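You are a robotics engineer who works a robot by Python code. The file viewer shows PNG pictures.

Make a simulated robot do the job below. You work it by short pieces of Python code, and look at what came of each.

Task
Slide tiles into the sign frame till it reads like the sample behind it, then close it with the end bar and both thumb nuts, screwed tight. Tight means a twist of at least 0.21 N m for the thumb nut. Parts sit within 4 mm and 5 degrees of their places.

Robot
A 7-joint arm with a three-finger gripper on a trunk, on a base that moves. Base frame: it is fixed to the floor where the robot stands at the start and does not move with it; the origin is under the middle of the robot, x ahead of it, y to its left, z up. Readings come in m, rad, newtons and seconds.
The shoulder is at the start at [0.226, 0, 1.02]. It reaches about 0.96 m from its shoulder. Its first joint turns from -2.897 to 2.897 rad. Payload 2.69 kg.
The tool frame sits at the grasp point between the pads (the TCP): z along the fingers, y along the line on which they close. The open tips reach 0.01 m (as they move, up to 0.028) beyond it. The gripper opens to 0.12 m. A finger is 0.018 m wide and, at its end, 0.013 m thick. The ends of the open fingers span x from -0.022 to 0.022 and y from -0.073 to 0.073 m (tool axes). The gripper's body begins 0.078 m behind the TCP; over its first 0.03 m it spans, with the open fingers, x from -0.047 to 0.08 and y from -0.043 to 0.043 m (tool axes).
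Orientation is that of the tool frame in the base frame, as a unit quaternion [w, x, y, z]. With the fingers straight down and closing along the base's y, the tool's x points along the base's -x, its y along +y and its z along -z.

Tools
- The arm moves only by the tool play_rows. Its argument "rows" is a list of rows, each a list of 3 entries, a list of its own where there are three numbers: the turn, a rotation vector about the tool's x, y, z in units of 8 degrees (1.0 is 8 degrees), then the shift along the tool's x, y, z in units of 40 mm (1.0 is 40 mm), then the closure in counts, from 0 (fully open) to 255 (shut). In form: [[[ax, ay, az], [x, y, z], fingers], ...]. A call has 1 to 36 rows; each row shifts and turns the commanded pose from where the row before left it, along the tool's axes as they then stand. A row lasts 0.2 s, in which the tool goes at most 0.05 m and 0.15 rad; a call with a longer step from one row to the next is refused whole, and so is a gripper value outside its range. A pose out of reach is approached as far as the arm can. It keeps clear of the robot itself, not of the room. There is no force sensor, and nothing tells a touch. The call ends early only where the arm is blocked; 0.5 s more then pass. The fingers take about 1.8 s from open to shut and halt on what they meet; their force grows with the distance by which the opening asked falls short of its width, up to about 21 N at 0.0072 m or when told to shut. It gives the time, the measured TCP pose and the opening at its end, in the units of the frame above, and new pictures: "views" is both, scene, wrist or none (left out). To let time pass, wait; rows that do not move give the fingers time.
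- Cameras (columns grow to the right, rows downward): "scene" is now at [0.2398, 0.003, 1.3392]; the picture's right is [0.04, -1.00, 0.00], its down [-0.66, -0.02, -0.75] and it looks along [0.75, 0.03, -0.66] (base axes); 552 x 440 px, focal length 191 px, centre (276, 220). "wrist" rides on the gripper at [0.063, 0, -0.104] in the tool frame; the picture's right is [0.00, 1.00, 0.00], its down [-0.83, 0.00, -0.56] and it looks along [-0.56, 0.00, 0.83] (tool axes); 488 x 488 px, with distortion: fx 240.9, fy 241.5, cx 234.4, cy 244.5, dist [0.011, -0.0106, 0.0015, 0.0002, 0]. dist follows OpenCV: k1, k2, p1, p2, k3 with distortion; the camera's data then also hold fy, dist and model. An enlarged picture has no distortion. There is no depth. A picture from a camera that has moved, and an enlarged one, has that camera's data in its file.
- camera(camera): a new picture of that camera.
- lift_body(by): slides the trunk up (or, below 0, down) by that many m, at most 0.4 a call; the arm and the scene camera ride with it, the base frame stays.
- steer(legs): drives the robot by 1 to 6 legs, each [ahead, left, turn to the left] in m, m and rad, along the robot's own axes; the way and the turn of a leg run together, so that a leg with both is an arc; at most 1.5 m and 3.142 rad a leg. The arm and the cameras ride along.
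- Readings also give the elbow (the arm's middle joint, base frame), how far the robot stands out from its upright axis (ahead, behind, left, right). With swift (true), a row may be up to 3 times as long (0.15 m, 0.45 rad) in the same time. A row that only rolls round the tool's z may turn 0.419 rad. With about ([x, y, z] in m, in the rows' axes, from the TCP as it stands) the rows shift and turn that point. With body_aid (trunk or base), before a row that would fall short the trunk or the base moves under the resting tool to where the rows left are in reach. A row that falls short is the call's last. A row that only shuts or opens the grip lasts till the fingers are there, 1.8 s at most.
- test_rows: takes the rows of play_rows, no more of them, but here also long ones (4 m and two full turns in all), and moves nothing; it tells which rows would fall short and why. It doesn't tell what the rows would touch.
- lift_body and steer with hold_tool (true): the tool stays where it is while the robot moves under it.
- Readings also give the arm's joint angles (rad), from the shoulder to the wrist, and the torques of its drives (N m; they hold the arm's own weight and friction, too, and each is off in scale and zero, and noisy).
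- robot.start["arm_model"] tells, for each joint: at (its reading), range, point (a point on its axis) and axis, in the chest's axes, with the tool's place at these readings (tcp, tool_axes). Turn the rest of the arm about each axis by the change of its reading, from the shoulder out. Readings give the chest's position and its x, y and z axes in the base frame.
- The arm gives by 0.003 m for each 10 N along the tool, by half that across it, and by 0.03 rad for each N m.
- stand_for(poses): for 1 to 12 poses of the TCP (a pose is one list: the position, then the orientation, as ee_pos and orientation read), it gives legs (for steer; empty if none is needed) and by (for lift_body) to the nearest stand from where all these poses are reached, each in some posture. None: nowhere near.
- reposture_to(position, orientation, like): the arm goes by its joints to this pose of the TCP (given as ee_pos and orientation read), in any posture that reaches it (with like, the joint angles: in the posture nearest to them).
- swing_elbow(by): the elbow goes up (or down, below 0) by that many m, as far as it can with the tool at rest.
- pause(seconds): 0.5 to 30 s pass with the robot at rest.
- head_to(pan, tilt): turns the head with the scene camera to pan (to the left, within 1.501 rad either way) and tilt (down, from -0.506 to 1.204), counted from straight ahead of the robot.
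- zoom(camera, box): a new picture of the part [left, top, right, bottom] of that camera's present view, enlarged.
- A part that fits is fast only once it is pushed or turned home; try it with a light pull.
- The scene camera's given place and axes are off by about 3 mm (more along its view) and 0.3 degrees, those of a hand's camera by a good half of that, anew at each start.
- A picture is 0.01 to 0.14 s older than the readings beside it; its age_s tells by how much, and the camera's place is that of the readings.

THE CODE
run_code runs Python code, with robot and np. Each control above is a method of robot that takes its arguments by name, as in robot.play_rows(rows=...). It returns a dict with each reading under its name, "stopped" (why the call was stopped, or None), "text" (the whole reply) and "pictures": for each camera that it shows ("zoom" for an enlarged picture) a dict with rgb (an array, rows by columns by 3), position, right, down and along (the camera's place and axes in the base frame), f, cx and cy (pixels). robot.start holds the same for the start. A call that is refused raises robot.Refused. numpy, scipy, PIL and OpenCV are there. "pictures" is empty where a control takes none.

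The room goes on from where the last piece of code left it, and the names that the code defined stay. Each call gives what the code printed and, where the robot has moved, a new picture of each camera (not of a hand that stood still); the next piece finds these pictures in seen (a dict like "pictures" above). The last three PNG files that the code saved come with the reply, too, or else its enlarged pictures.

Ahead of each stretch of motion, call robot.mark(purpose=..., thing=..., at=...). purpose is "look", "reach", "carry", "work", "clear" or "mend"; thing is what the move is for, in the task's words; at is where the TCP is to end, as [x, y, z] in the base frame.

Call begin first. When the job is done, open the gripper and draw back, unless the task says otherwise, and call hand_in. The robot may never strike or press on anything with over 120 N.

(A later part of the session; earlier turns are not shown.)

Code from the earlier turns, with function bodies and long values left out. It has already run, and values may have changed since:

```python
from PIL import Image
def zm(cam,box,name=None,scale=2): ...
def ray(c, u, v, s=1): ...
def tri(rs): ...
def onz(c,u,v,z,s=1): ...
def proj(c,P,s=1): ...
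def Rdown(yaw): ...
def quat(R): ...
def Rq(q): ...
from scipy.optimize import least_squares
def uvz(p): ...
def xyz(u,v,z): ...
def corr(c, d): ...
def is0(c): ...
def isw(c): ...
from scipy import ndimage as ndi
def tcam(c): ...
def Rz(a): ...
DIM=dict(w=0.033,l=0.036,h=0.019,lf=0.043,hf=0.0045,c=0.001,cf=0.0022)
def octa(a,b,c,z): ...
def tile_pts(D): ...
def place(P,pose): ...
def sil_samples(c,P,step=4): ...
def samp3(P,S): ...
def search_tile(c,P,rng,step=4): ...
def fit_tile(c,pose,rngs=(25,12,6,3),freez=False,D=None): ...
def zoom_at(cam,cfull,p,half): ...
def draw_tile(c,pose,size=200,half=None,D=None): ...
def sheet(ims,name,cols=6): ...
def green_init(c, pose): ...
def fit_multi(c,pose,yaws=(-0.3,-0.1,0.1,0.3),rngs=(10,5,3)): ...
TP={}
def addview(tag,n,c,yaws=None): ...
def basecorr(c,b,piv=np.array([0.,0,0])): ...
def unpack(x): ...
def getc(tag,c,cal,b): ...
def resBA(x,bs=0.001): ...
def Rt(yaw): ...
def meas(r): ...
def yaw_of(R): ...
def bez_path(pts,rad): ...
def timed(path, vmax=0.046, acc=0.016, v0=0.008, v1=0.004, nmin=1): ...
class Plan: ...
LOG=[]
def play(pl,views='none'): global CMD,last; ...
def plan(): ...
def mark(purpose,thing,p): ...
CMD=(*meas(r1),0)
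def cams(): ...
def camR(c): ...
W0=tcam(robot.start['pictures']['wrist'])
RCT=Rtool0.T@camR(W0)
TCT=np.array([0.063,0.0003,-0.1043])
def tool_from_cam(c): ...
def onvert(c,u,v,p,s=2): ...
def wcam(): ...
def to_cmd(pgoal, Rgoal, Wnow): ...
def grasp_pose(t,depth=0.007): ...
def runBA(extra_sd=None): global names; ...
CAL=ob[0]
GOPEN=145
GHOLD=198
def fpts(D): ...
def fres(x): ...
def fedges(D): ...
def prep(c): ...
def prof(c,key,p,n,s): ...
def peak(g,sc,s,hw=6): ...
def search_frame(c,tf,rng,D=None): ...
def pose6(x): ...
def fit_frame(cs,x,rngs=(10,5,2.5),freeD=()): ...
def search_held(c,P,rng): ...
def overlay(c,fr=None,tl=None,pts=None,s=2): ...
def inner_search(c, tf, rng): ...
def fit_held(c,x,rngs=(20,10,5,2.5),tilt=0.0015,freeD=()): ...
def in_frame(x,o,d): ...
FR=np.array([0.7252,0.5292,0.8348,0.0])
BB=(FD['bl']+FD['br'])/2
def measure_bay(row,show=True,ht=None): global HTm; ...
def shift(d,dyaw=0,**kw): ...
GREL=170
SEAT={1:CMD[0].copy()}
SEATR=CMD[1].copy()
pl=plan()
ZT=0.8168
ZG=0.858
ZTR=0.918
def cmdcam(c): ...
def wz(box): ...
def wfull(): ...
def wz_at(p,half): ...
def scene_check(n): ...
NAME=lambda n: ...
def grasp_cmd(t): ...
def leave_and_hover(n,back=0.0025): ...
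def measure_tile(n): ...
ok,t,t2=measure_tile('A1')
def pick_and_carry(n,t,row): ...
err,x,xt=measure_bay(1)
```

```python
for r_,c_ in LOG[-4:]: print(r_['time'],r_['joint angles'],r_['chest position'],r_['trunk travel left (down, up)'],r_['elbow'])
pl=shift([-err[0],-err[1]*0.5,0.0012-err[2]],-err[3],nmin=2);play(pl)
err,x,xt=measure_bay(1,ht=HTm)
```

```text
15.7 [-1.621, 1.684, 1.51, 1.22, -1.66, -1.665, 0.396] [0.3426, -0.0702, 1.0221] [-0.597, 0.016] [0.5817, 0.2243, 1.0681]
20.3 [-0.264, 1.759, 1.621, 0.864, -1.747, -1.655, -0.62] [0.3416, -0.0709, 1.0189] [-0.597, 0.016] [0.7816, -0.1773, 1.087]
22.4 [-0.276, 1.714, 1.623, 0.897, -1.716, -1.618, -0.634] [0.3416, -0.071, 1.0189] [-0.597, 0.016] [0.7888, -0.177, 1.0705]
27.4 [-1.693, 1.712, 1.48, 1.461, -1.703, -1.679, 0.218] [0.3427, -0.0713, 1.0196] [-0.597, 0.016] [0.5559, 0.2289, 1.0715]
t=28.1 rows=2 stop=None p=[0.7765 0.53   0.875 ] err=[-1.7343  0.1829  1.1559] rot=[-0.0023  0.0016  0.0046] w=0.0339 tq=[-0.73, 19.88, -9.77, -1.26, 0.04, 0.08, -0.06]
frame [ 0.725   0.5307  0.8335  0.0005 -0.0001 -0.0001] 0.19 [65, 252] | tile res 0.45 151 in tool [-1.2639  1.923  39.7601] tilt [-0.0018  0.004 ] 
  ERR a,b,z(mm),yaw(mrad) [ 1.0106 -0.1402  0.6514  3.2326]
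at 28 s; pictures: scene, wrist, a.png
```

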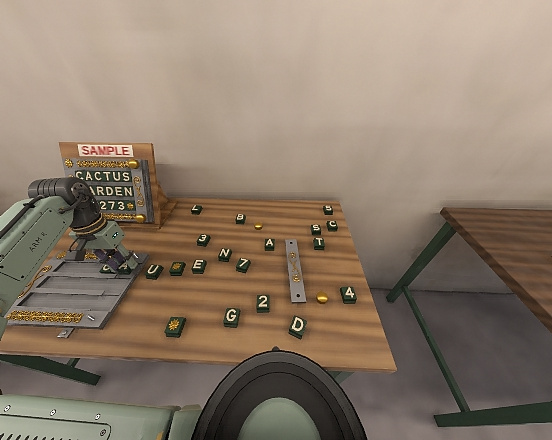

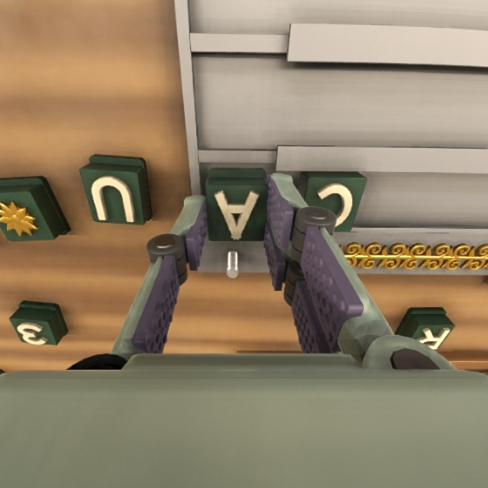

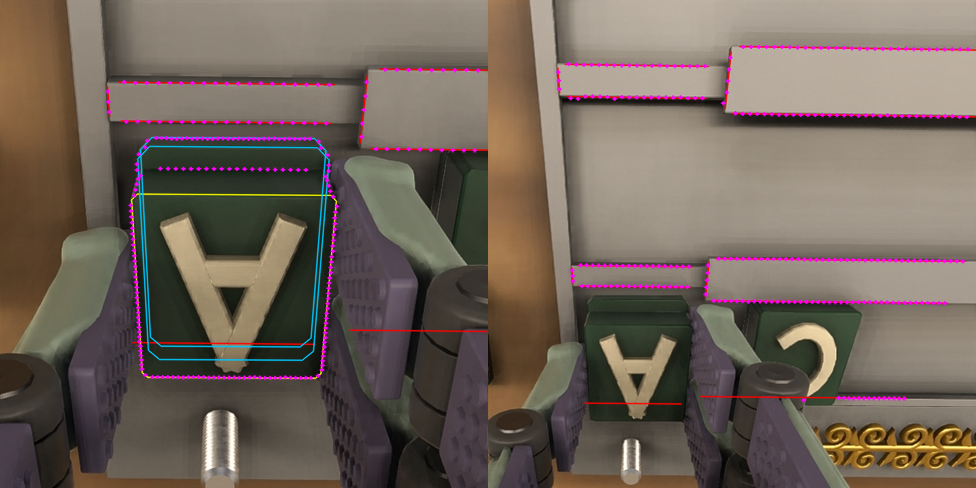

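```python
r=robot.pause(seconds=1.0);print(r['time'],meas(r)[0],(meas(r)[0]-CMD[0])*1000,r['joint angles'])
err,x,xt=measure_bay(1,ht=HTm)
```

```text
29.1 [0.7764 0.53   0.8749] [-1.7708  0.276   1.0559] [-1.686, 1.703, 1.485, 1.459, -1.695, -1.674, 0.213]
frame [ 0.725   0.5307  0.8335  0.0005 -0.0001 -0.0002] 0.18 [66, 252] | tile res 0.46 151 in tool [-1.2428  1.9202 39.7117] tilt [-0.0021  0.0038] 
  ERR a,b,z(mm),yaw(mrad) [ 1.0094 -0.0868  0.585   2.6963]
at 29 s; pictures: scene, wrist, a.png
```

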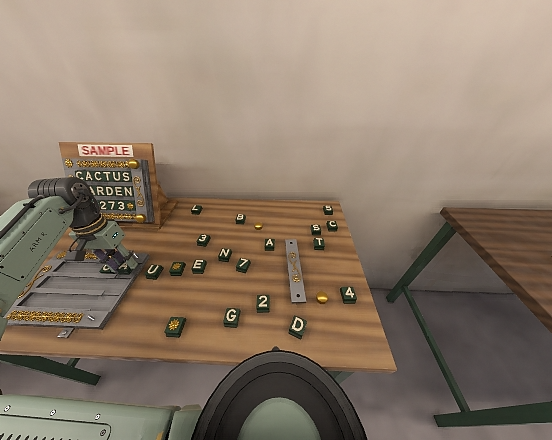

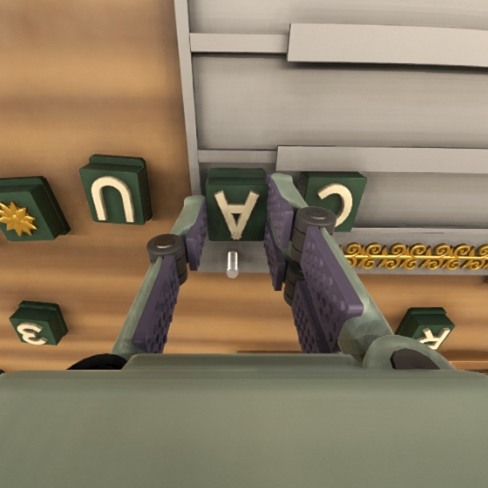

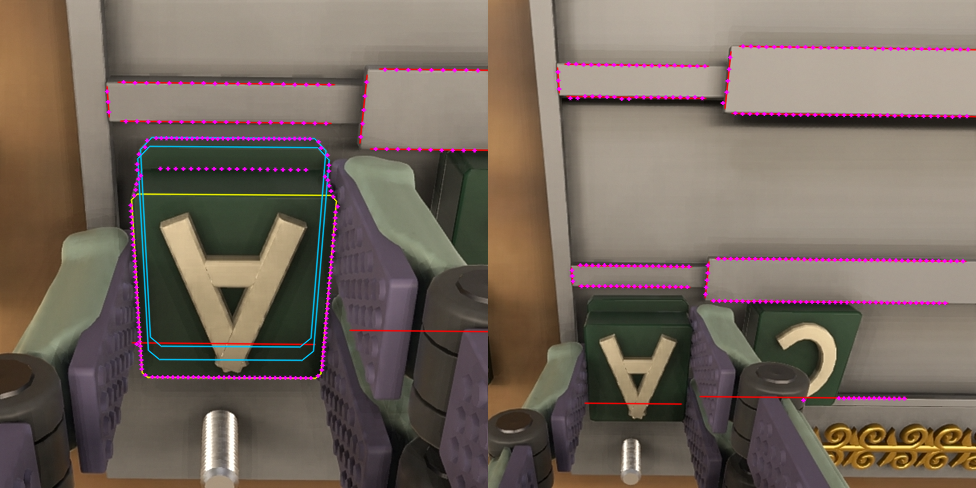

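```python
pl=shift([-0.0009,0,-0.0032],-0.002,nmin=2);play(pl)
err,x,xt=measure_bay(1,ht=HTm);print(last['joint angles'])
```

```text
t=29.8 rows=2 stop=None p=[0.7771 0.5315 0.8715] err=[-0.248   1.7015  0.8559] rot=[-0.0004  0.002  -0.0036] w=0.0339 tq=[-0.46, 19.92, -10.11, -1.12, -0.05, 0.11, -0.01]
frame [0.7252 0.5293 0.8344 0.0001 0.0016 0.0002] 0.18 [64, 252] | tile res 0.45 151 in tool [-1.2298  1.9181 39.6875] tilt [-0.0028  0.0014] 
  ERR a,b,z(mm),yaw(mrad) [ 0.1559  0.8287 -2.4832 -6.7508]
[-1.689, 1.698, 1.487, 1.461, -1.689, -1.67, 0.225]
at 30 s; pictures: scene, wrist, a.png
```

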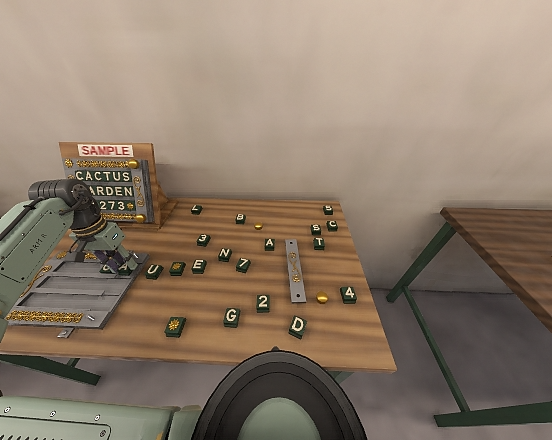

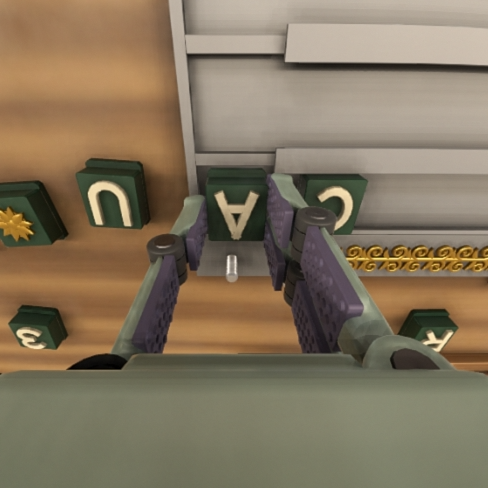

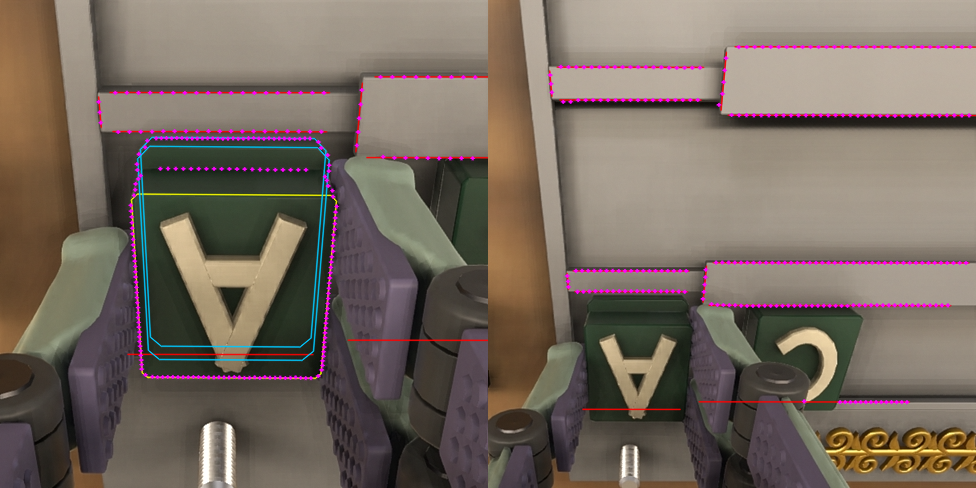

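```python
def seat(row,err):
    zt=max(-0.0091,0.001-(HTm[2]-0.030))
    pl=shift([-err[0]*(abs(err[0])>0.00025),0,zt-err[2]],nmin=2);play(pl)
    ht=HTm.copy();e,x,xt=measure_bay(row,ht=ht)
    ok=e[2]<zt+0.001 and abs(HTm[2]-ht[2])<0.0009 and abs(e[0])<0.0009
    print('seated' if ok else 'NOT SEATED');return ok,e
def slide(n,e,bend=0.059):
    dz=0.0024-(e[2]+HTm[2]-0.030);db=bend-(e[1]+BB)+0.0028
    pl=plan();p1=pl.p+[0,0,dz];p2=p1+Rz(FR[3])@np.array([0,db,0]);mark('work',NAME(n),p2)
    pl.grip(GREL);pl.step(p1+[0,0.003,0],pl.R,GREL);pl.go([p2],vmax=0.016,acc=0.006,v0=0.006);play(pl)
ok,e=seat(1,err)
if ok: slide('A1',e)
```

```text
t=30.6 rows=2 stop=None p=[0.7773 0.5303 0.8659] err=[0.0036 0.5113 1.4603] rot=[ 0.     -0.     -0.0036] w=0.0339 tq=[-0.76, 18.53, -9.01, -0.67, 0.14, 0.08, -0.09]
frame [ 0.724   0.5284  0.834  -0.0006 -0.0013 -0.0022] 0.18 [61, 244] | tile res 0.46 133 in tool [-1.1126  1.904  39.497 ] tilt [0.002  0.0014] 
  ERR a,b,z(mm),yaw(mrad) [ 0.3041  0.988  -8.0825 -6.4395]
seated
t=32.6 rows=7 stop=None p=[0.7767 0.5889 0.8661] err=[-0.6257  0.5392  0.6747] rot=[-0.002  -0.0004 -0.0036] w=0.0393 tq=[-1.54, 20.96, -7.99, -0.64, 0.34, 0.11, -0.09]
at 33 s; pictures: scene, wrist, a.png
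```

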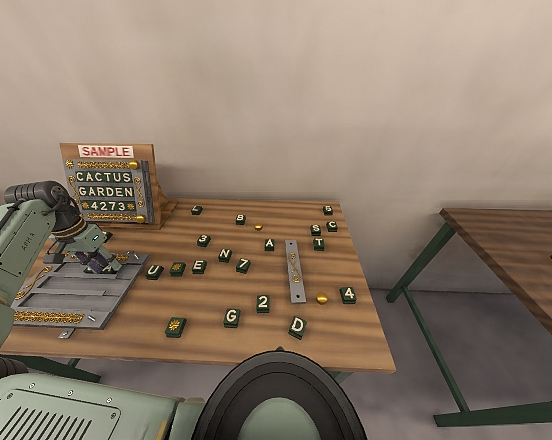

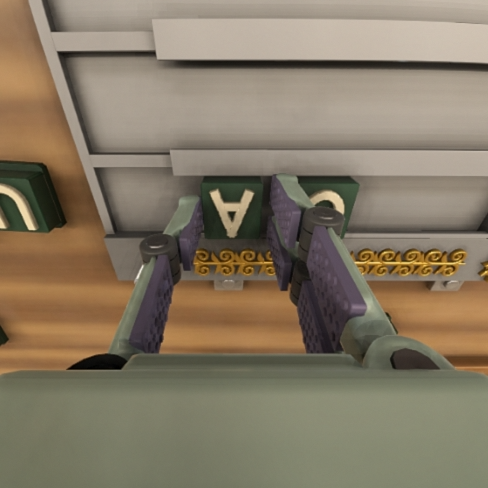

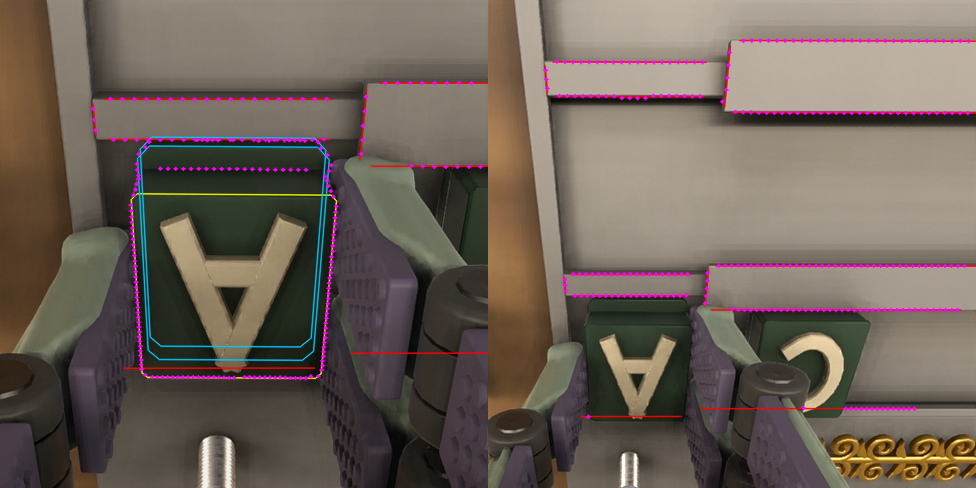

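```python
ZG=0.8592;HT=np.array([-0.0014,0.0019,0.0422]);SEAT[1]=np.array([0.7766,0.5297,0.867]);TIP=0.0312
def seat(row,err):
    zt=max(-0.0089,0.0005-(HTm[2]-TIP))
    pl=shift([-err[0]*(abs(err[0])>0.00025),0,zt-err[2]],nmin=2);play(pl)
    ht=HTm.copy();e,x,xt=measure_bay(row,ht=ht)
    ok=e[2]<zt+0.0013 and abs(HTm[2]-ht[2])<0.0009 and abs(e[0])<0.0009
    print('seated' if ok else 'NOT SEATED');return ok,e
def slide(n,e,bend=0.059):
    dz=0.0018-(e[2]+HTm[2]-TIP);db=bend-(e[1]+BB)+0.0028
    pl=plan();p1=pl.p+[0,0,dz];p2=p1+Rz(FR[3])@np.array([0,db,0]);mark('work',NAME(n),p2)
    pl.grip(GREL);pl.step(p1+[0,0.003,0],pl.R,GREL);pl.go([p2],vmax=0.016,acc=0.006,v0=0.006);play(pl)
def fetch(n,row):
    scene_check(n);leave_and_hover(n);ok,t,t2=measure_tile(n)
    assert ok and np.abs(t[:2]-TP[n][:2]).max()<0.006
    pick_and_carry(n,t,row);return measure_bay(row)[0]
err=fetch('C2',1)
```

```text
scene C2 [ 0.2058  0.1457  0.     -2.6749] 60 0.24
t=37.3 rows=21 stop=None p=[ 1.0037 -0.1327  0.8882] err=[ 1.2968 -0.1997  1.    ] rot=[-0.     -0.      0.0003] w=0.0516 tq=[-1.48, 20.13, -9.54, -2.07, 0.01, 0.1, -0.06]
C2 moved [-0.5455  2.0334  0.     -0.9786] free z [-0.135   2.0748 -0.7512 -1.3193] 157 0.16 OK
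t=38.9 rows=4 stop=None p=[ 1.0018 -0.1295  0.8591] err=[-0.0644  0.9917 -0.1   ] rot=[-0.002  -0.0004  0.0013] w=0.0339 tq=[-0.98, 20.03, -9.53, -1.85, -0.01, -0.06, -0.04]
t=43.1 rows=19 stop=None p=[0.7765 0.5316 0.8812] err=[-0.1229  1.8669  1.7   ] rot=[ 0.0004 -0.002  -0.0018] w=0.0339 tq=[-0.83, 19.93, -9.68, -0.61, 0.04, 0.08, -0.11]
frame [ 0.7251  0.53    0.8335  0.0004  0.001  -0.0008] 0.17 [69, 259] | tile res 0.42 151 in tool [-1.8847  1.931  42.8296] tilt [-0.0014 -0.0019] 
  ERR a,b,z(mm),yaw(mrad) [0.8417 1.1039 3.3902 3.0684]
at 43 s; pictures: scene, wrist, t.png, a.png
```

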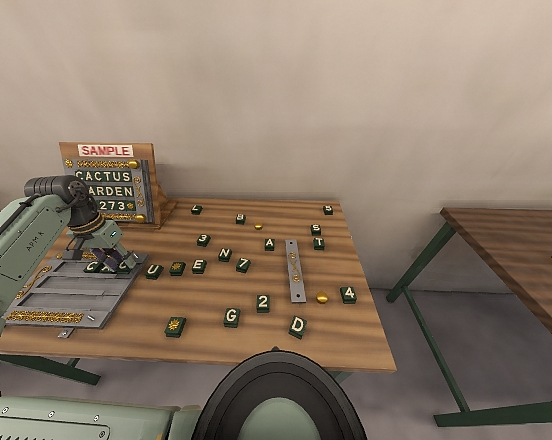

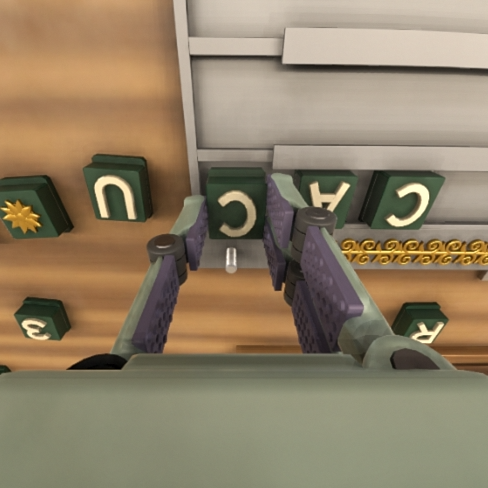

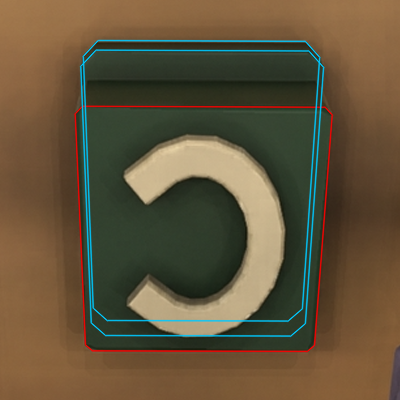

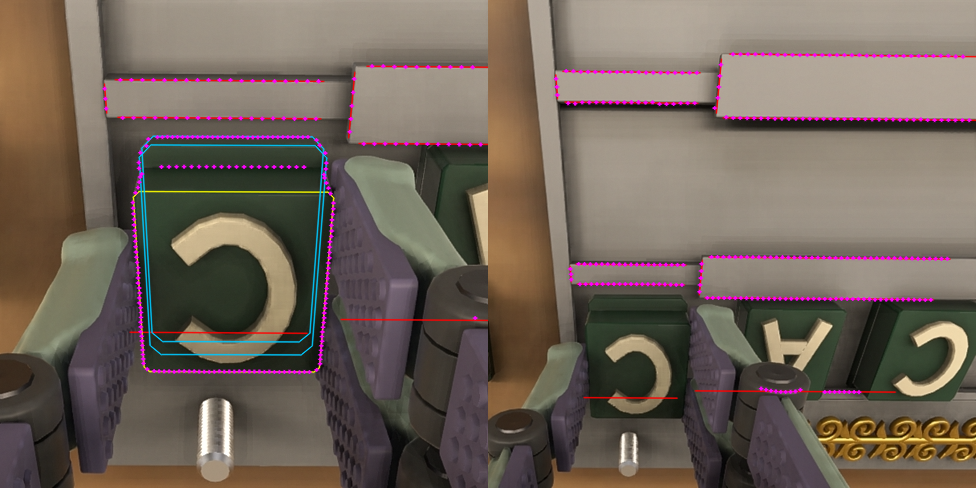

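```python
def insert(row,err):
    lv=[0.0008,-0.0024,-0.0029] if row!=2 else [-0.0005,-0.0022,-0.0029]
    for z in lv:
        if abs(err[0])<0.00035 and abs(err[3])<0.012 and abs(err[1])<0.003: break
        wall={1:1,2:0,3:-1}[row]
        pl=shift([-err[0]*0.9,-err[1]*(abs(err[1])>0.002),min(z-err[2],0)],-err[3]*0.6*(abs(err[3])>0.009),nmin=2)
        play(pl);err=measure_bay(row,ht=HTm)[0]
    assert abs(err[0])<0.0005,err
    return seat(row,err)
ok,e=insert(1,err)
if ok: slide('C2',e)
```

```text
t=43.8 rows=2 stop=None p=[0.7753 0.5302 0.8778] err=[-0.5631  0.5383  0.8902] rot=[ 0.0004 -0.002   0.0002] w=0.0339 tq=[-0.91, 19.72, -9.69, -1.17, 0.05, 0.14, -0.07]
frame [ 0.7251  0.53    0.8346 -0.0002  0.0025  0.0003] 0.19 [67, 249] | tile res 0.41 151 in tool [-1.8822  1.9311 42.8237] tilt [-0.0015 -0.0018] 
  ERR a,b,z(mm),yaw(mrad) [-0.1258  0.6246  0.8737  3.6752]
t=44.5 rows=2 stop=None p=[0.7757 0.5311 0.868 ] err=[-0.1668  1.4454  0.8639] rot=[-0.002  -0.0004  0.0002] w=0.0339 tq=[-1.29, 20.38, -9.9, -0.5, 0.01, 0.13, -0.09]
frame [ 0.7248  0.5293  0.834  -0.0012  0.0004 -0.0005] 0.19 [61, 237] | tile res 0.34 118 in tool [-1.7144  1.9114 42.5566] tilt [-0.0006  0.001 ] 
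  ERR a,b,z(mm),yaw(mrad) [-0.2466  0.5787 -9.3628  3.7258]
seated
t=46.5 rows=7 stop=None p=[0.7743 0.5912 0.8678] err=[-1.5661  2.4808  0.8577] rot=[-0.0036 -0.0027  0.0002] w=0.0394 tq=[-1.52, 22.26, -9.08, -0.26, 0.11, 0.18, -0.08]
at 47 s; pictures: scene, wrist, a.png
```

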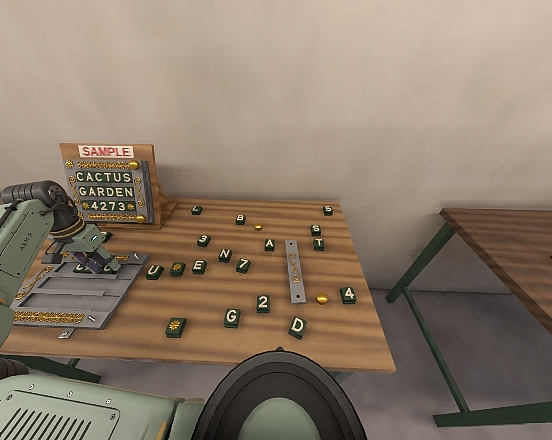

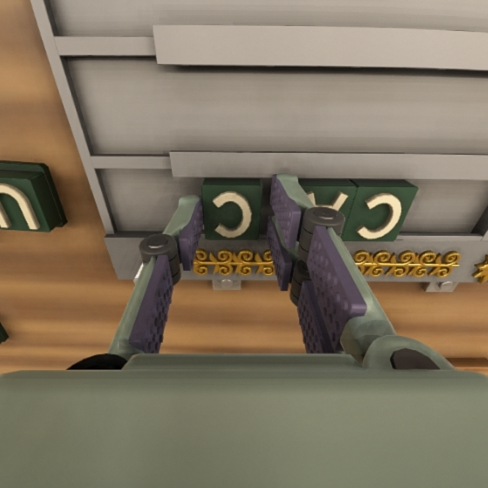

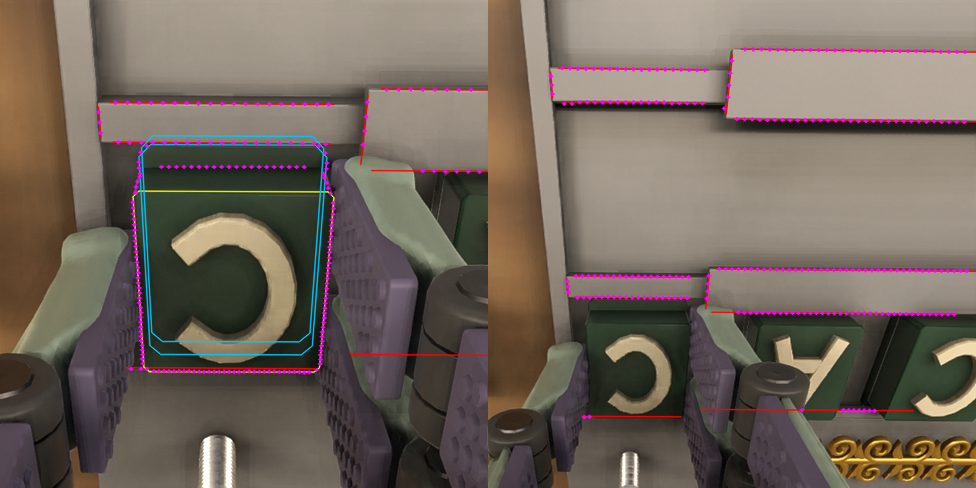

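```python
def grasp_cmd(t):
    R=Rt(t[3]);p=np.array(t[:3])-R@np.array([-0.0014,0.0019,0]);p[2]=np.clip(t[2],ZT-0.002,ZT+0.002)+0.0422;return p,R
def fetch(n,row):
    scene_check(n);leave_and_hover(n);ok,t,t2=measure_tile(n)
    assert ok and np.abs(t[:2]-TP[n][:2]).max()<0.006 and abs(t2[2]-ZT)<0.003
    pick_and_carry(n,t2,row);return measure_bay(row)[0]
SEAT[1]=np.array([0.7763,0.5294,0.8665])
err=fetch('T',1)
ok,e=insert(1,err)
if ok: slide('T',e)
```

```text
scene T [0.2485 0.2543 0.     4.1061] 53 0.16
t=50.7 rows=19 stop=None p=[ 0.9068 -0.0703  0.8882] err=[-2.1727  0.006   1.2   ] rot=[0.0033 0.0046 0.0049] w=0.0519 tq=[-1.27, 16.09, -9.85, -2.27, 0.03, 0.09, -0.09]
T moved [ 1.8736  0.0125  0.     -0.4972] free z [ 2.0834  0.0122 -0.8247  0.1167] 186 0.42 OK
t=52.9 rows=4 stop=None p=[ 0.9103 -0.0688  0.86  ] err=[-0.7548  1.4736  1.8247] rot=[ 0.002   0.0003 -0.0054] w=0.0339 tq=[-0.9, 16.37, -9.38, -1.85, -0.06, 0.02, -0.03]
t=57.0 rows=18 stop=None p=[0.7765 0.5289 0.8806] err=[ 0.1583 -0.5256  1.6   ] rot=[ 0.0012  0.0043 -0.0038] w=0.0339 tq=[-1.1, 20.01, -9.66, -0.24, 0.08, 0.15, -0.12]
frame [ 0.7241  0.5289  0.8339 -0.0012  0.0037  0.0056] 0.21 [67, 258] | tile res 0.48 151 in tool [-0.913   1.9295 42.2338] tilt [-0.0031 -0.0009] 
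  ERR a,b,z(mm),yaw(mrad) [-0.4967 -1.0917  4.0331 -0.3077]
t=57.5 rows=2 stop=None p=[0.7774 0.5297 0.8781] err=[0.6826 0.2847 2.3331] rot=[ 0.0008  0.0063 -0.0038] w=0.0339 tq=[-1.05, 19.8, -9.65, -0.24, 0.09, 0.11, -0.1]
frame [ 0.7255  0.5299  0.8347 -0.0004  0.0009 -0.0001] 0.19 [65, 247] | tile res 0.47 151 in tool [-0.8886  1.9213 42.1679] tilt [-0.0021  0.0026] 
  ERR a,b,z(mm),yaw(mrad) [-0.5322 -1.0942  0.745   0.3215]
t=58.3 rows=2 stop=None p=[0.7767 0.5284 0.8729] err=[-0.4922 -0.9546  0.2781] rot=[ 0.0008  0.0063 -0.0038] w=0.0339 tq=[-0.54, 20.85, -10.16, -0.27, -0.13, -0.02, -0.11]
frame [ 0.7255  0.5291  0.8338 -0.0011  0.0005 -0.0031] 0.21 [65, 245] | tile res 0.32 151 in tool [-0.7791  1.9118 41.9929] tilt [-0.0006  0.0056] 
  ERR a,b,z(mm),yaw(mrad) [-0.4722 -0.9053 -3.9674  0.0963]
t=59.2 rows=2 stop=None p=[0.7778 0.5297 0.8737] err=[0.1876 0.3375 1.0781] rot=[ 0.0008  0.0063 -0.0038] w=0.0339 tq=[-1.48, 19.89, -10.02, 0.01, 0.01, 0.12, -0.1]
frame [ 0.7254  0.5288  0.8336  0.0001  0.0004 -0.0003] 0.21 [66, 245] | tile res 0.42 151 in tool [-0.8772  1.9279 42.1381] tilt [-0.0028  0.0031] 
  ERR a,b,z(mm),yaw(mrad) [ 0.5978  0.1767 -3.5559  0.4025]
Traceback (most recent call last):
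  File "code40", line 10, in <module>
    ok,e=insert(1,err)
         ~~~~~~^^^^^^^
  File "code39", line 9, in insert
    assert abs(err[0])<0.0005,err
           ^^^^^^^^^^^^^^^^^^
AssertionError: [ 0.0006  0.0002 -0.0036  0.0004]
at 59 s; pictures: scene, wrist, t.png, a.png
```

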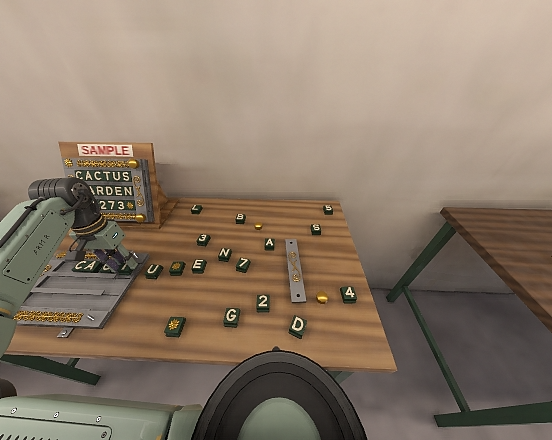

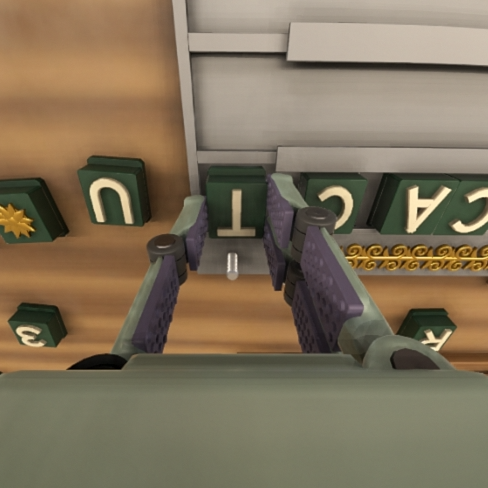

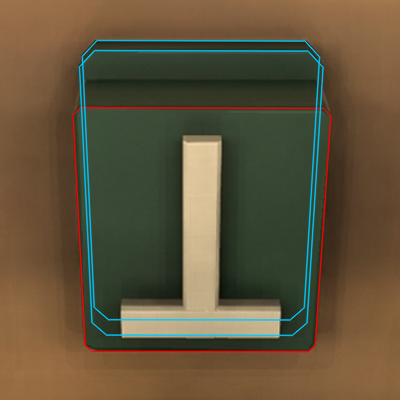

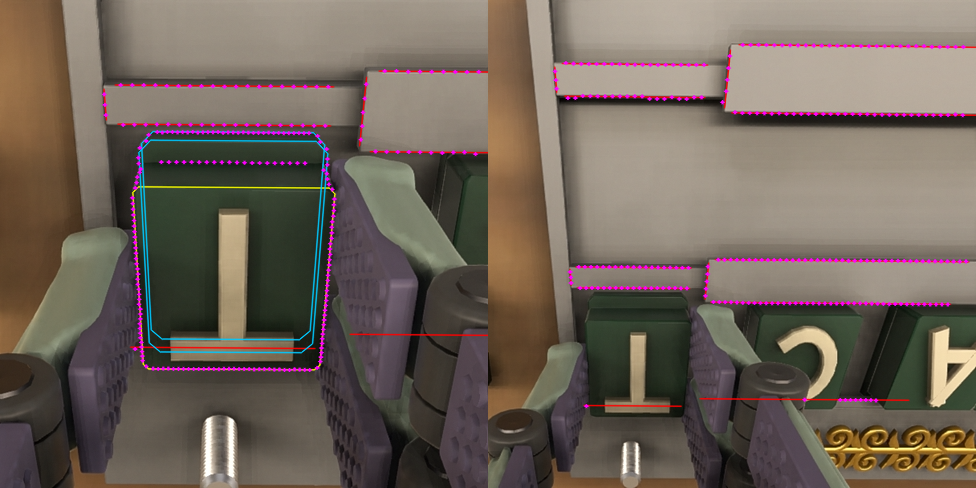

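```python
err=measure_bay(1,ht=HTm)[0];err[0]=0
ok,e=seat(1,err)
if ok: slide('T',e)
```

```text
frame [ 0.7254  0.5288  0.8336  0.0001  0.0003 -0.0004] 0.21 [66, 245] | tile res 0.4 151 in tool [-0.8917  1.9303 42.1742] tilt [-0.0029  0.0031] 
  ERR a,b,z(mm),yaw(mrad) [ 0.6135  0.1786 -3.5939  1.    ]
t=59.9 rows=2 stop=None p=[0.7775 0.5297 0.8672] err=[-0.1282  0.3212 -0.1158] rot=[ 0.0008  0.0063 -0.0018] w=0.0339 tq=[0.03, 20.38, -10.1, -0.4, -0.02, 0.51, -0.03]
frame [ 0.7254  0.5293  0.835   0.0007 -0.0002 -0.0033] 0.23 [63, 241] | tile res 0.45 147 in tool [-0.8224  1.9167 42.0719] tilt [-0.0005  0.0087] 
  ERR a,b,z(mm),yaw(mrad) [ 0.5361 -0.3227 -8.7022  0.4099]
seated
t=61.9 rows=7 stop=None p=[0.7774 0.5904 0.8682] err=[-0.297   1.1521  1.2539] rot=[-0.0016 -0.0023 -0.0018] w=0.0392 tq=[-1.85, 21.46, -8.73, -0.35, 0.23, 0.14, -0.04]
at 62 s; pictures: scene, wrist, a.png
```

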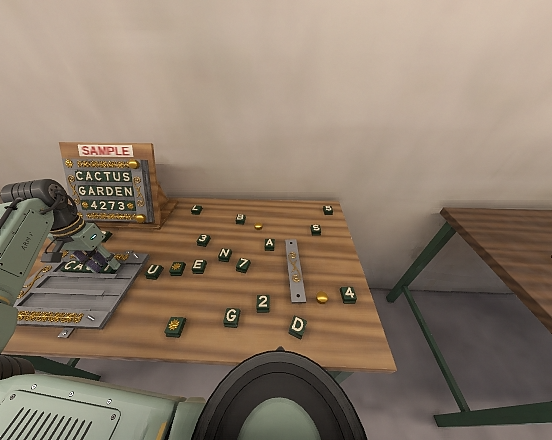

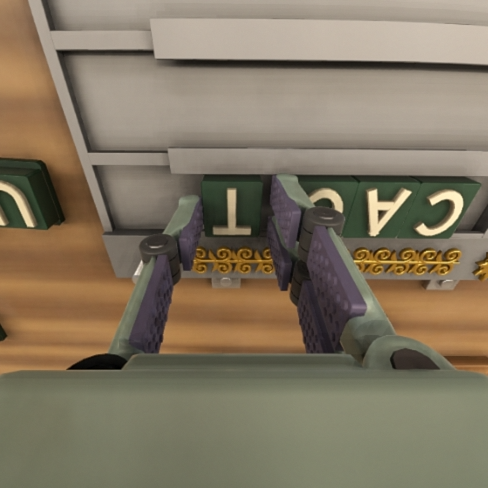

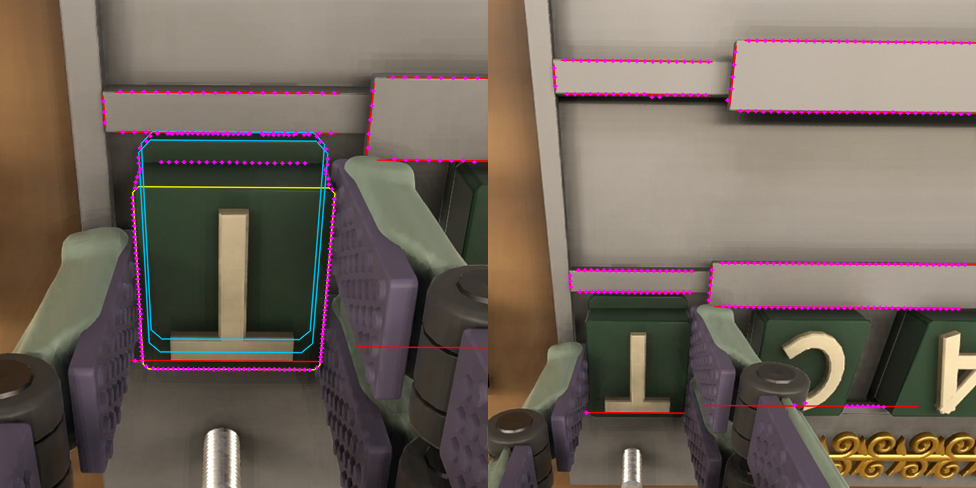

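```python
def insert_wall(row,err):
    # enter beside the tall wall, lean the foot lightly on it, go down along it
    sg={1:1,3:-1}[row];zt=max(-0.0089,0.0005-(HTm[2]-TIP));pl=plan();p0=pl.p.copy();R=pl.R
    db=-err[1]*(abs(err[1])>0.0015)
    if abs(err[3])>0.009: R=Rz(-err[3]*0.6)@R
    for a,z in ((-0.0008*sg,0.0012),(-0.0008*sg,-0.0014),(0.0009*sg,-0.0022),(0.0009*sg,-0.0052),(0.0005*sg,zt)):
        pl.step(p0+Rz(FR[3])@np.array([a-err[0],db,z-err[2]]),R,pl.g)
    play(pl);ht=HTm.copy();e,x,xt=measure_bay(row,ht=ht)
    ok=e[2]<zt+0.0015 and abs(HTm[2]-ht[2])<0.0009 and abs(e[0])<0.0009
    print('seated' if ok else 'NOT SEATED');return ok,e
ZTR=0.894
err=fetch('U',1)
ZTR=0.918
ok,e=insert_wall(1,err)
if ok: slide('U',e,0.055)
```

```text
scene U [ 0.222   0.1761  0.     -1.6359] 106 0.35
t=63.8 rows=7 stop=None p=[0.7748 0.4528 0.8878] err=[-0.2514  0.9328  0.8   ] rot=[0.0014 0.0043 0.0002] w=0.0515 tq=[-1.21, 17.36, -9.74, -1.23, -0.11, -0.06, -0.02]
U moved [ 2.2947 -0.4799  0.      0.7705] free z [ 2.3537 -0.4814 -0.2202  0.8578] 142 0.1 BAD
Traceback (most recent call last):
  File "code42", line 13, in <module>
    err=fetch('U',1)
  File "code40", line 6, in fetch
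    assert ok and np.abs(t[:2]-TP[n][:2]).max()<0.006 and abs(t2[2]-ZT)<0.003
           ^^^^^^^^^^^^^^^^^^^^^^^^^^^^^^^^^^^^^^^^^^^^^^^^^^^^^^^^^^^^^^^^^^
AssertionError
at 64 s; pictures: scene, wrist, t.png
```

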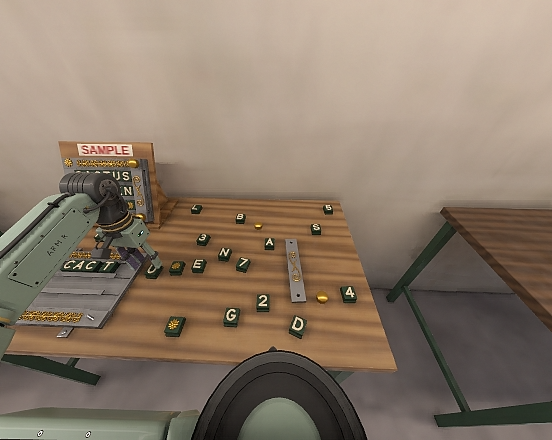

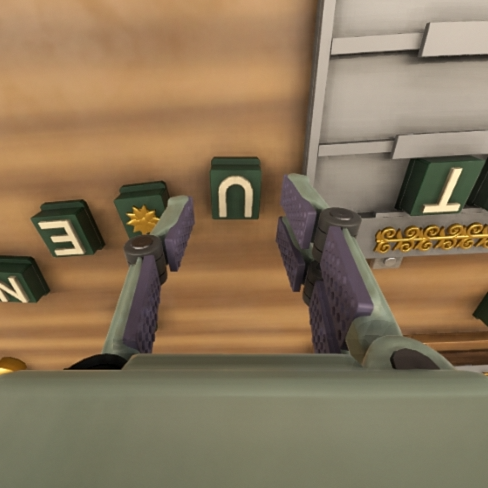

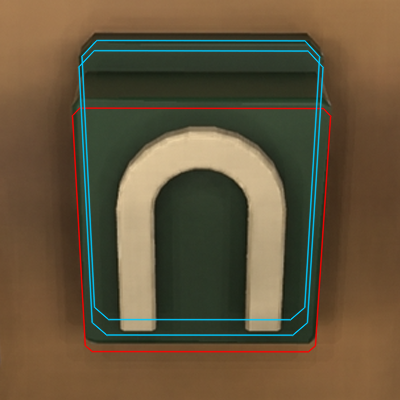

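```python
def fit_tile(c,pose,rngs=(25,12,6,3),freez=False,D=None):
    P0_=tile_pts(D or DIM);pose=np.array(pose,float)
    for rng in rngs:
        S,q=search_tile(c,place(P0_,pose),rng)
        if len(S)<10: return pose,None,None,99
        X=samp3(P0_,S);f=max(rng/3,0.7)
        def raw(x): return ((proj(c,place(X,[x[0],x[1],x[3] if freez else pose[2],x[2]]))-q)*S[:,3:5]).sum(1)
        x=np.array([pose[0],pose[1],pose[3]]+([pose[2]] if freez else []));w_=np.ones(len(S))
        for it in range(4):
            x=least_squares(lambda y:raw(y)*w_,x,method='lm',x_scale=[1e-3,1e-3,0.03]+([1e-3] if freez else [])).x;r_=raw(x);w_=1/np.sqrt(1+(r_/f)**2)
        pose=np.array([x[0],x[1],x[3] if freez else pose[2],x[2]])
    return pose,S,q,float(np.median(np.abs(r_)))
ok,t,t2=measure_tile('U');assert ok
ZTR=0.894
pick_and_carry('U',t2,1);err=measure_bay(1)[0]
ZTR=0.918
ok,e=insert_wall(1,err)
if ok: slide('U',e,0.055)
```

```text
U moved [ 1.7178 -0.4442  0.      0.137 ] free z [ 2.3837 -0.451  -2.0981 -1.5996] 185 1.36 BAD
Traceback (most recent call last):
  File "code43", line 14, in <module>
    ok,t,t2=measure_tile('U');assert ok
                                     ^^
AssertionError
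at 64 s; pictures: t.png
```

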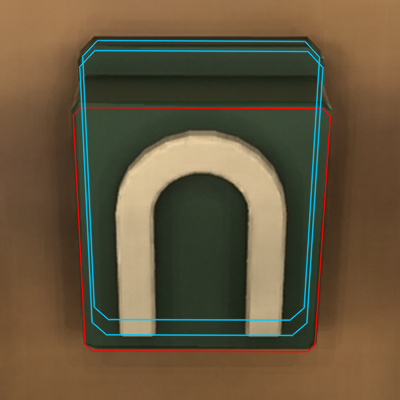

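```python
c=wz_at(TP['U'][:3]+[0,0,.01],65)
p=TP['U'].copy()
for rng in (30,15,6,3):
    S,q=search_tile(c,place(tile_pts(DIM),p),rng);rr=((proj(c,samp3(place(tile_pts(DIM),p),S))-q)*S[:,3:5]).sum(1)
    print(rng,{(int(i),int(j)):(round(float(np.median(rr[(S[:,0]==i)&(S[:,1]==j)])),1),int(((S[:,0]==i)&(S[:,1]==j)).sum())) for i,j in set(map(tuple,S[:,:2])) if ((S[:,0]==i)&(S[:,1]==j)).sum()>5})
    if rng==30: q0=q
    p=fit_tile(c,p,(rng,))[0];print((p-TP['U'])*1000)
Image.fromarray(overlay(c,None,np.r_[p,0,0],q0)).save('a.png')
```

```text
30 {(0, 7): (-4.1, 40), (2, 1): (1.9, 43), (6, 5): (-1.7, 43), (28, 27): (13.0, 38)}
[ 1.7148 -0.4487  0.      0.7681]
15 {(0, 7): (3.9, 40), (2, 1): (0.1, 42), (6, 5): (0.2, 42), (28, 27): (3.3, 38)}
[ 1.7202 -0.4384  0.     -0.1638]
6 {(0, 7): (3.9, 40), (2, 1): (0.1, 42), (6, 5): (0.1, 42), (28, 27): (3.3, 38)}
[ 1.7711 -0.4447  0.     -0.3267]
3 {(0, 7): (3.9, 40), (2, 1): (0.1, 42), (6, 5): (0.1, 42), (28, 27): (3.0, 38)}
[ 1.7019 -0.4419  0.      0.1132]
at 64 s; pictures: a.png
```

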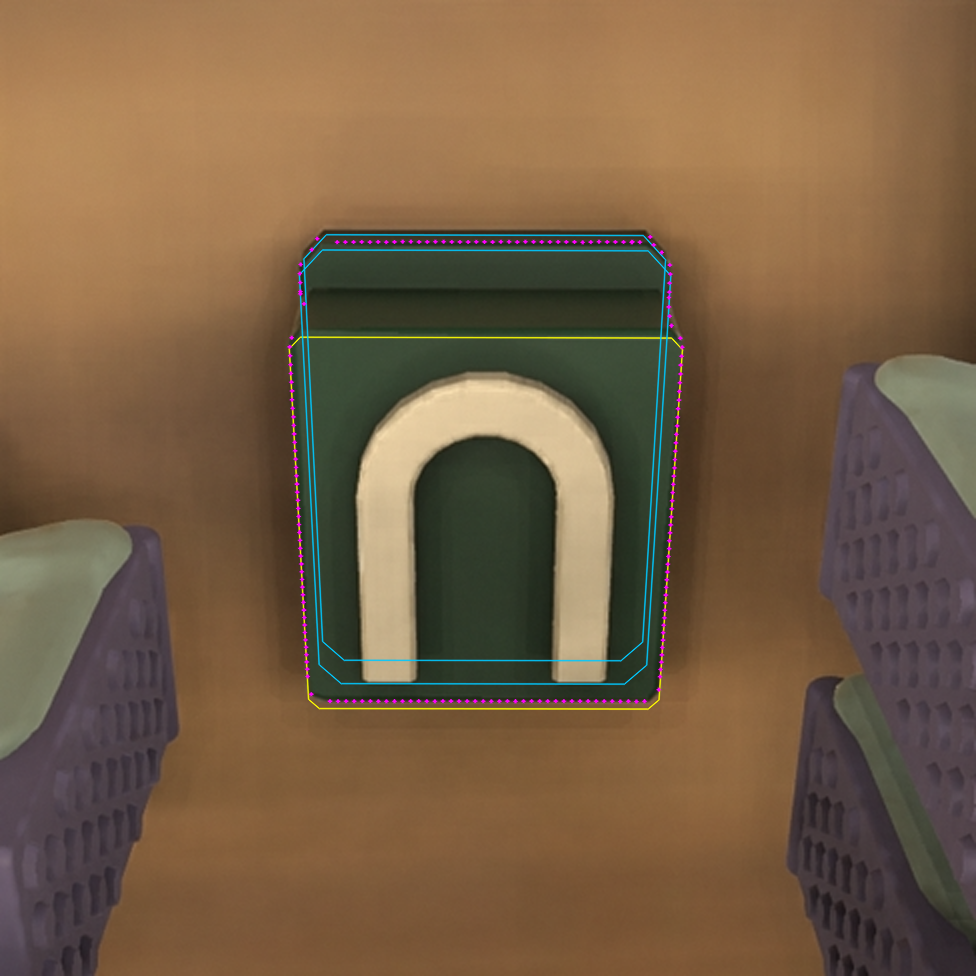

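```python
def search_tile(c,P,rng,step=4):
    prep(c);S=sil_samples(c,P,step);p=proj(c,samp3(P,S));n=S[:,3:5];H,W=c['_R'].shape
    s=np.arange(-rng-4,rng+4.01,0.25);m=rng+4
    ok=(p[:,0]>m)&(p[:,0]<W-m)&(p[:,1]>m)&(p[:,1]<H-m)
    R=prof(c,'_R',p,n,s);G=prof(c,'_G',p,n,s);B=prof(c,'_B',p,n,s);F=R-G
    g=ndi.gaussian_filter1d(np.gradient(R+F,axis=1),2,axis=1)
    ins=(np.roll(F,12,1)<2)|(np.roll(R,12,1)<60);outs=(np.roll(F,-12,1)>14)&(np.roll(B,-12,1)<0.8*np.roll(G,-12,1))&(np.roll(B,-12,1)<0.6*np.roll(R,-12,1))
    sc=g*(ins&outs);sc[:,:16]=0;sc[:,-16:]=0
    d,v=peak(g,sc,s,8);ok&=v>1.2
    return S[ok],(p+n*d[:,None])[ok]
ok,t,t2=measure_tile('U');assert ok
ZTR=0.894
pick_and_carry('U',t2,1);err=measure_bay(1)[0]
ZTR=0.918
ok,e=insert_wall(1,err)
if ok: slide('U',e,0.055)
```

```text
U moved [ 1.123  -0.4046  0.     -0.6192] free z [ 1.3377 -0.4132 -0.667   0.1306] 187 0.42 OK
t=65.5 rows=4 stop=None p=[0.7762 0.4526 0.8594] err=[-0.2166  1.1323  1.067 ] rot=[-0.0006  0.004   0.0001] w=0.0342 tq=[-0.74, 17.68, -10.04, -0.48, -0.04, 0.06, -0.05]
t=66.9 rows=5 stop=None p=[0.7766 0.53   0.8806] err=[0.2589 0.5879 1.6   ] rot=[0.0012 0.0043 0.0002] w=0.0342 tq=[-1.56, 20.09, -9.78, -0.48, 0.06, 0.11, -0.1]
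frame [ 0.724   0.5286  0.8346 -0.0009  0.0012  0.0001] 0.17 [68, 258] | tile res 0.35 149 in tool [-1.6529  1.954  42.4859] tilt [0.0003 0.0039] 
  ERR a,b,z(mm),yaw(mrad) [0.1772 0.1671 3.3775 1.6551]
t=68.2 rows=5 stop=None p=[0.7765 0.5308 0.8676] err=[-0.0765  1.4422  0.8775] rot=[-0.0008  0.0039 -0.0018] w=0.0342 tq=[-0.19, 20.04, -9.37, -0.52, -0.13, 0.04, -0.07]
frame [ 0.7258  0.5291  0.8353 -0.0006 -0.0001 -0.0056] 0.17 [62, 241] | tile res 0.38 124 in tool [-1.5566  1.9326 42.3044] tilt [0.0012 0.0085] 
  ERR a,b,z(mm),yaw(mrad) [ 0.4801  0.4909 -9.6965  1.9441]
seated
t=70.2 rows=7 stop=None p=[0.7753 0.5841 0.8654] err=[-1.282  -0.4082 -1.7145] rot=[-0.0011  0.0059 -0.0038] w=0.0394 tq=[-0.94, 22.68, -8.92, -0.66, 0.34, 0.17, -0.04]
at 70 s; pictures: scene, wrist, t.png, a.png
```

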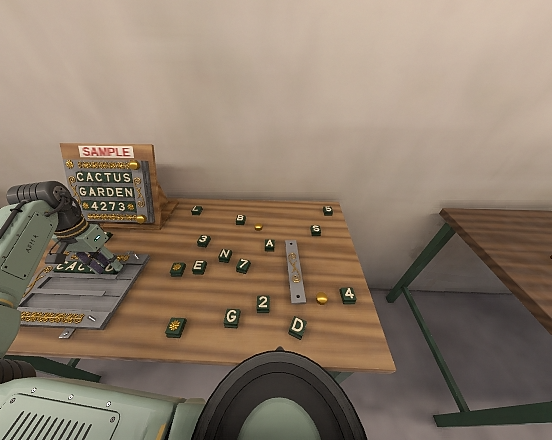

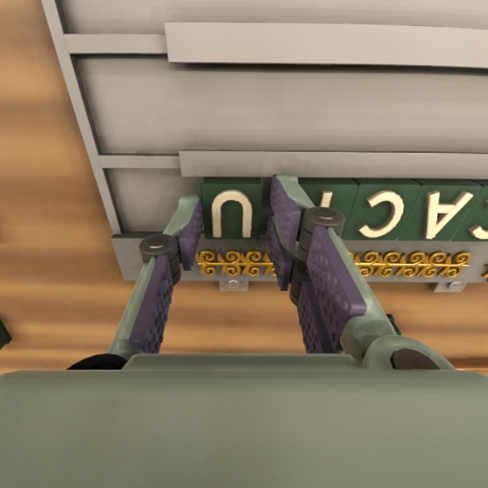

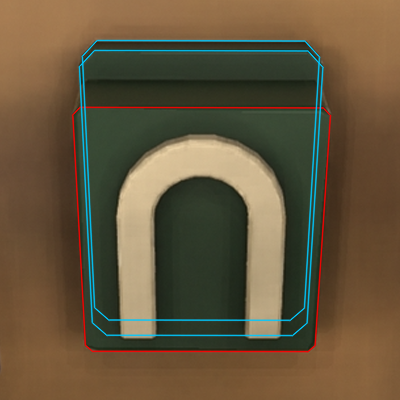

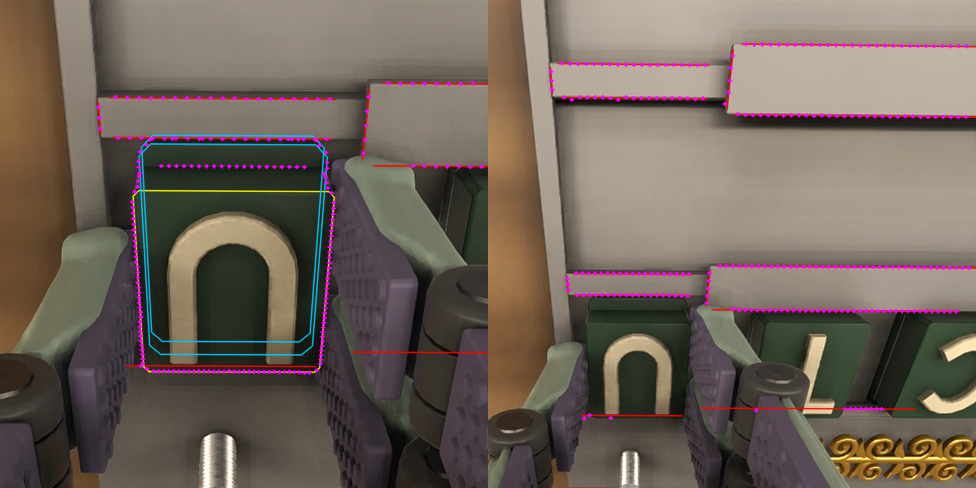

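```python
err=fetch('S',1)
ok,e=insert_wall(1,err)
```

```text
scene S [ 0.4307  0.0447  0.     -0.0704] 68 0.2
t=74.7 rows=20 stop=None p=[ 0.9794 -0.0675  0.8882] err=[ 0.4797 -0.4536  1.2   ] rot=[ 0.0011  0.0043 -0.002 ] w=0.0516 tq=[-1.64, 18.39, -9.77, -1.8, 0.02, 0.08, -0.08]
S moved [1.2478 1.9006 0.     0.9411] free z [1.2412 1.9002 0.0179 0.9467] 188 0.38 OK
t=76.4 rows=4 stop=None p=[ 0.9801 -0.065   0.8613] err=[-0.1329  0.15    2.2821] rot=[-0.0008  0.0039 -0.0029] w=0.034 tq=[-1.02, 18.79, -9.8, -1.68, -0.03, 0.09, -0.07]
t=80.5 rows=18 stop=None p=[0.7755 0.5289 0.8815] err=[-0.8256 -0.4815  2.5   ] rot=[ 0.002   0.0004 -0.0038] w=0.034 tq=[-1.37, 19.58, -10.2, -0.65, -0.09, 0.08, -0.09]
frame [ 0.7254  0.5287  0.8341 -0.0001  0.0006  0.0001] 0.18 [69, 260] | tile res 0.42 150 in tool [-1.5568  1.9315 43.4555] tilt [-0.0002 -0.0011] 
  ERR a,b,z(mm),yaw(mrad) [ 0.0438 -0.4714  3.6132  1.5617]
t=81.8 rows=5 stop=None p=[0.775  0.5287 0.8683] err=[-1.7474 -0.664   1.8132] rot=[ 0.     -0.     -0.0038] w=0.034 tq=[-0.52, 18.69, -9.05, -0.31, -0.05, -0.11, -0.05]
frame [ 0.7246  0.5284  0.8332 -0.0013  0.0006 -0.0038] 0.19 [62, 239] | tile res 0.3 120 in tool [-1.3615  1.9063 43.1475] tilt [-0.0001  0.0042] 
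  ERR a,b,z(mm),yaw(mrad) [ 0.2827 -0.4619 -9.4675  3.349 ]
seated
at 82 s; pictures: scene, wrist, t.png, a.png
```

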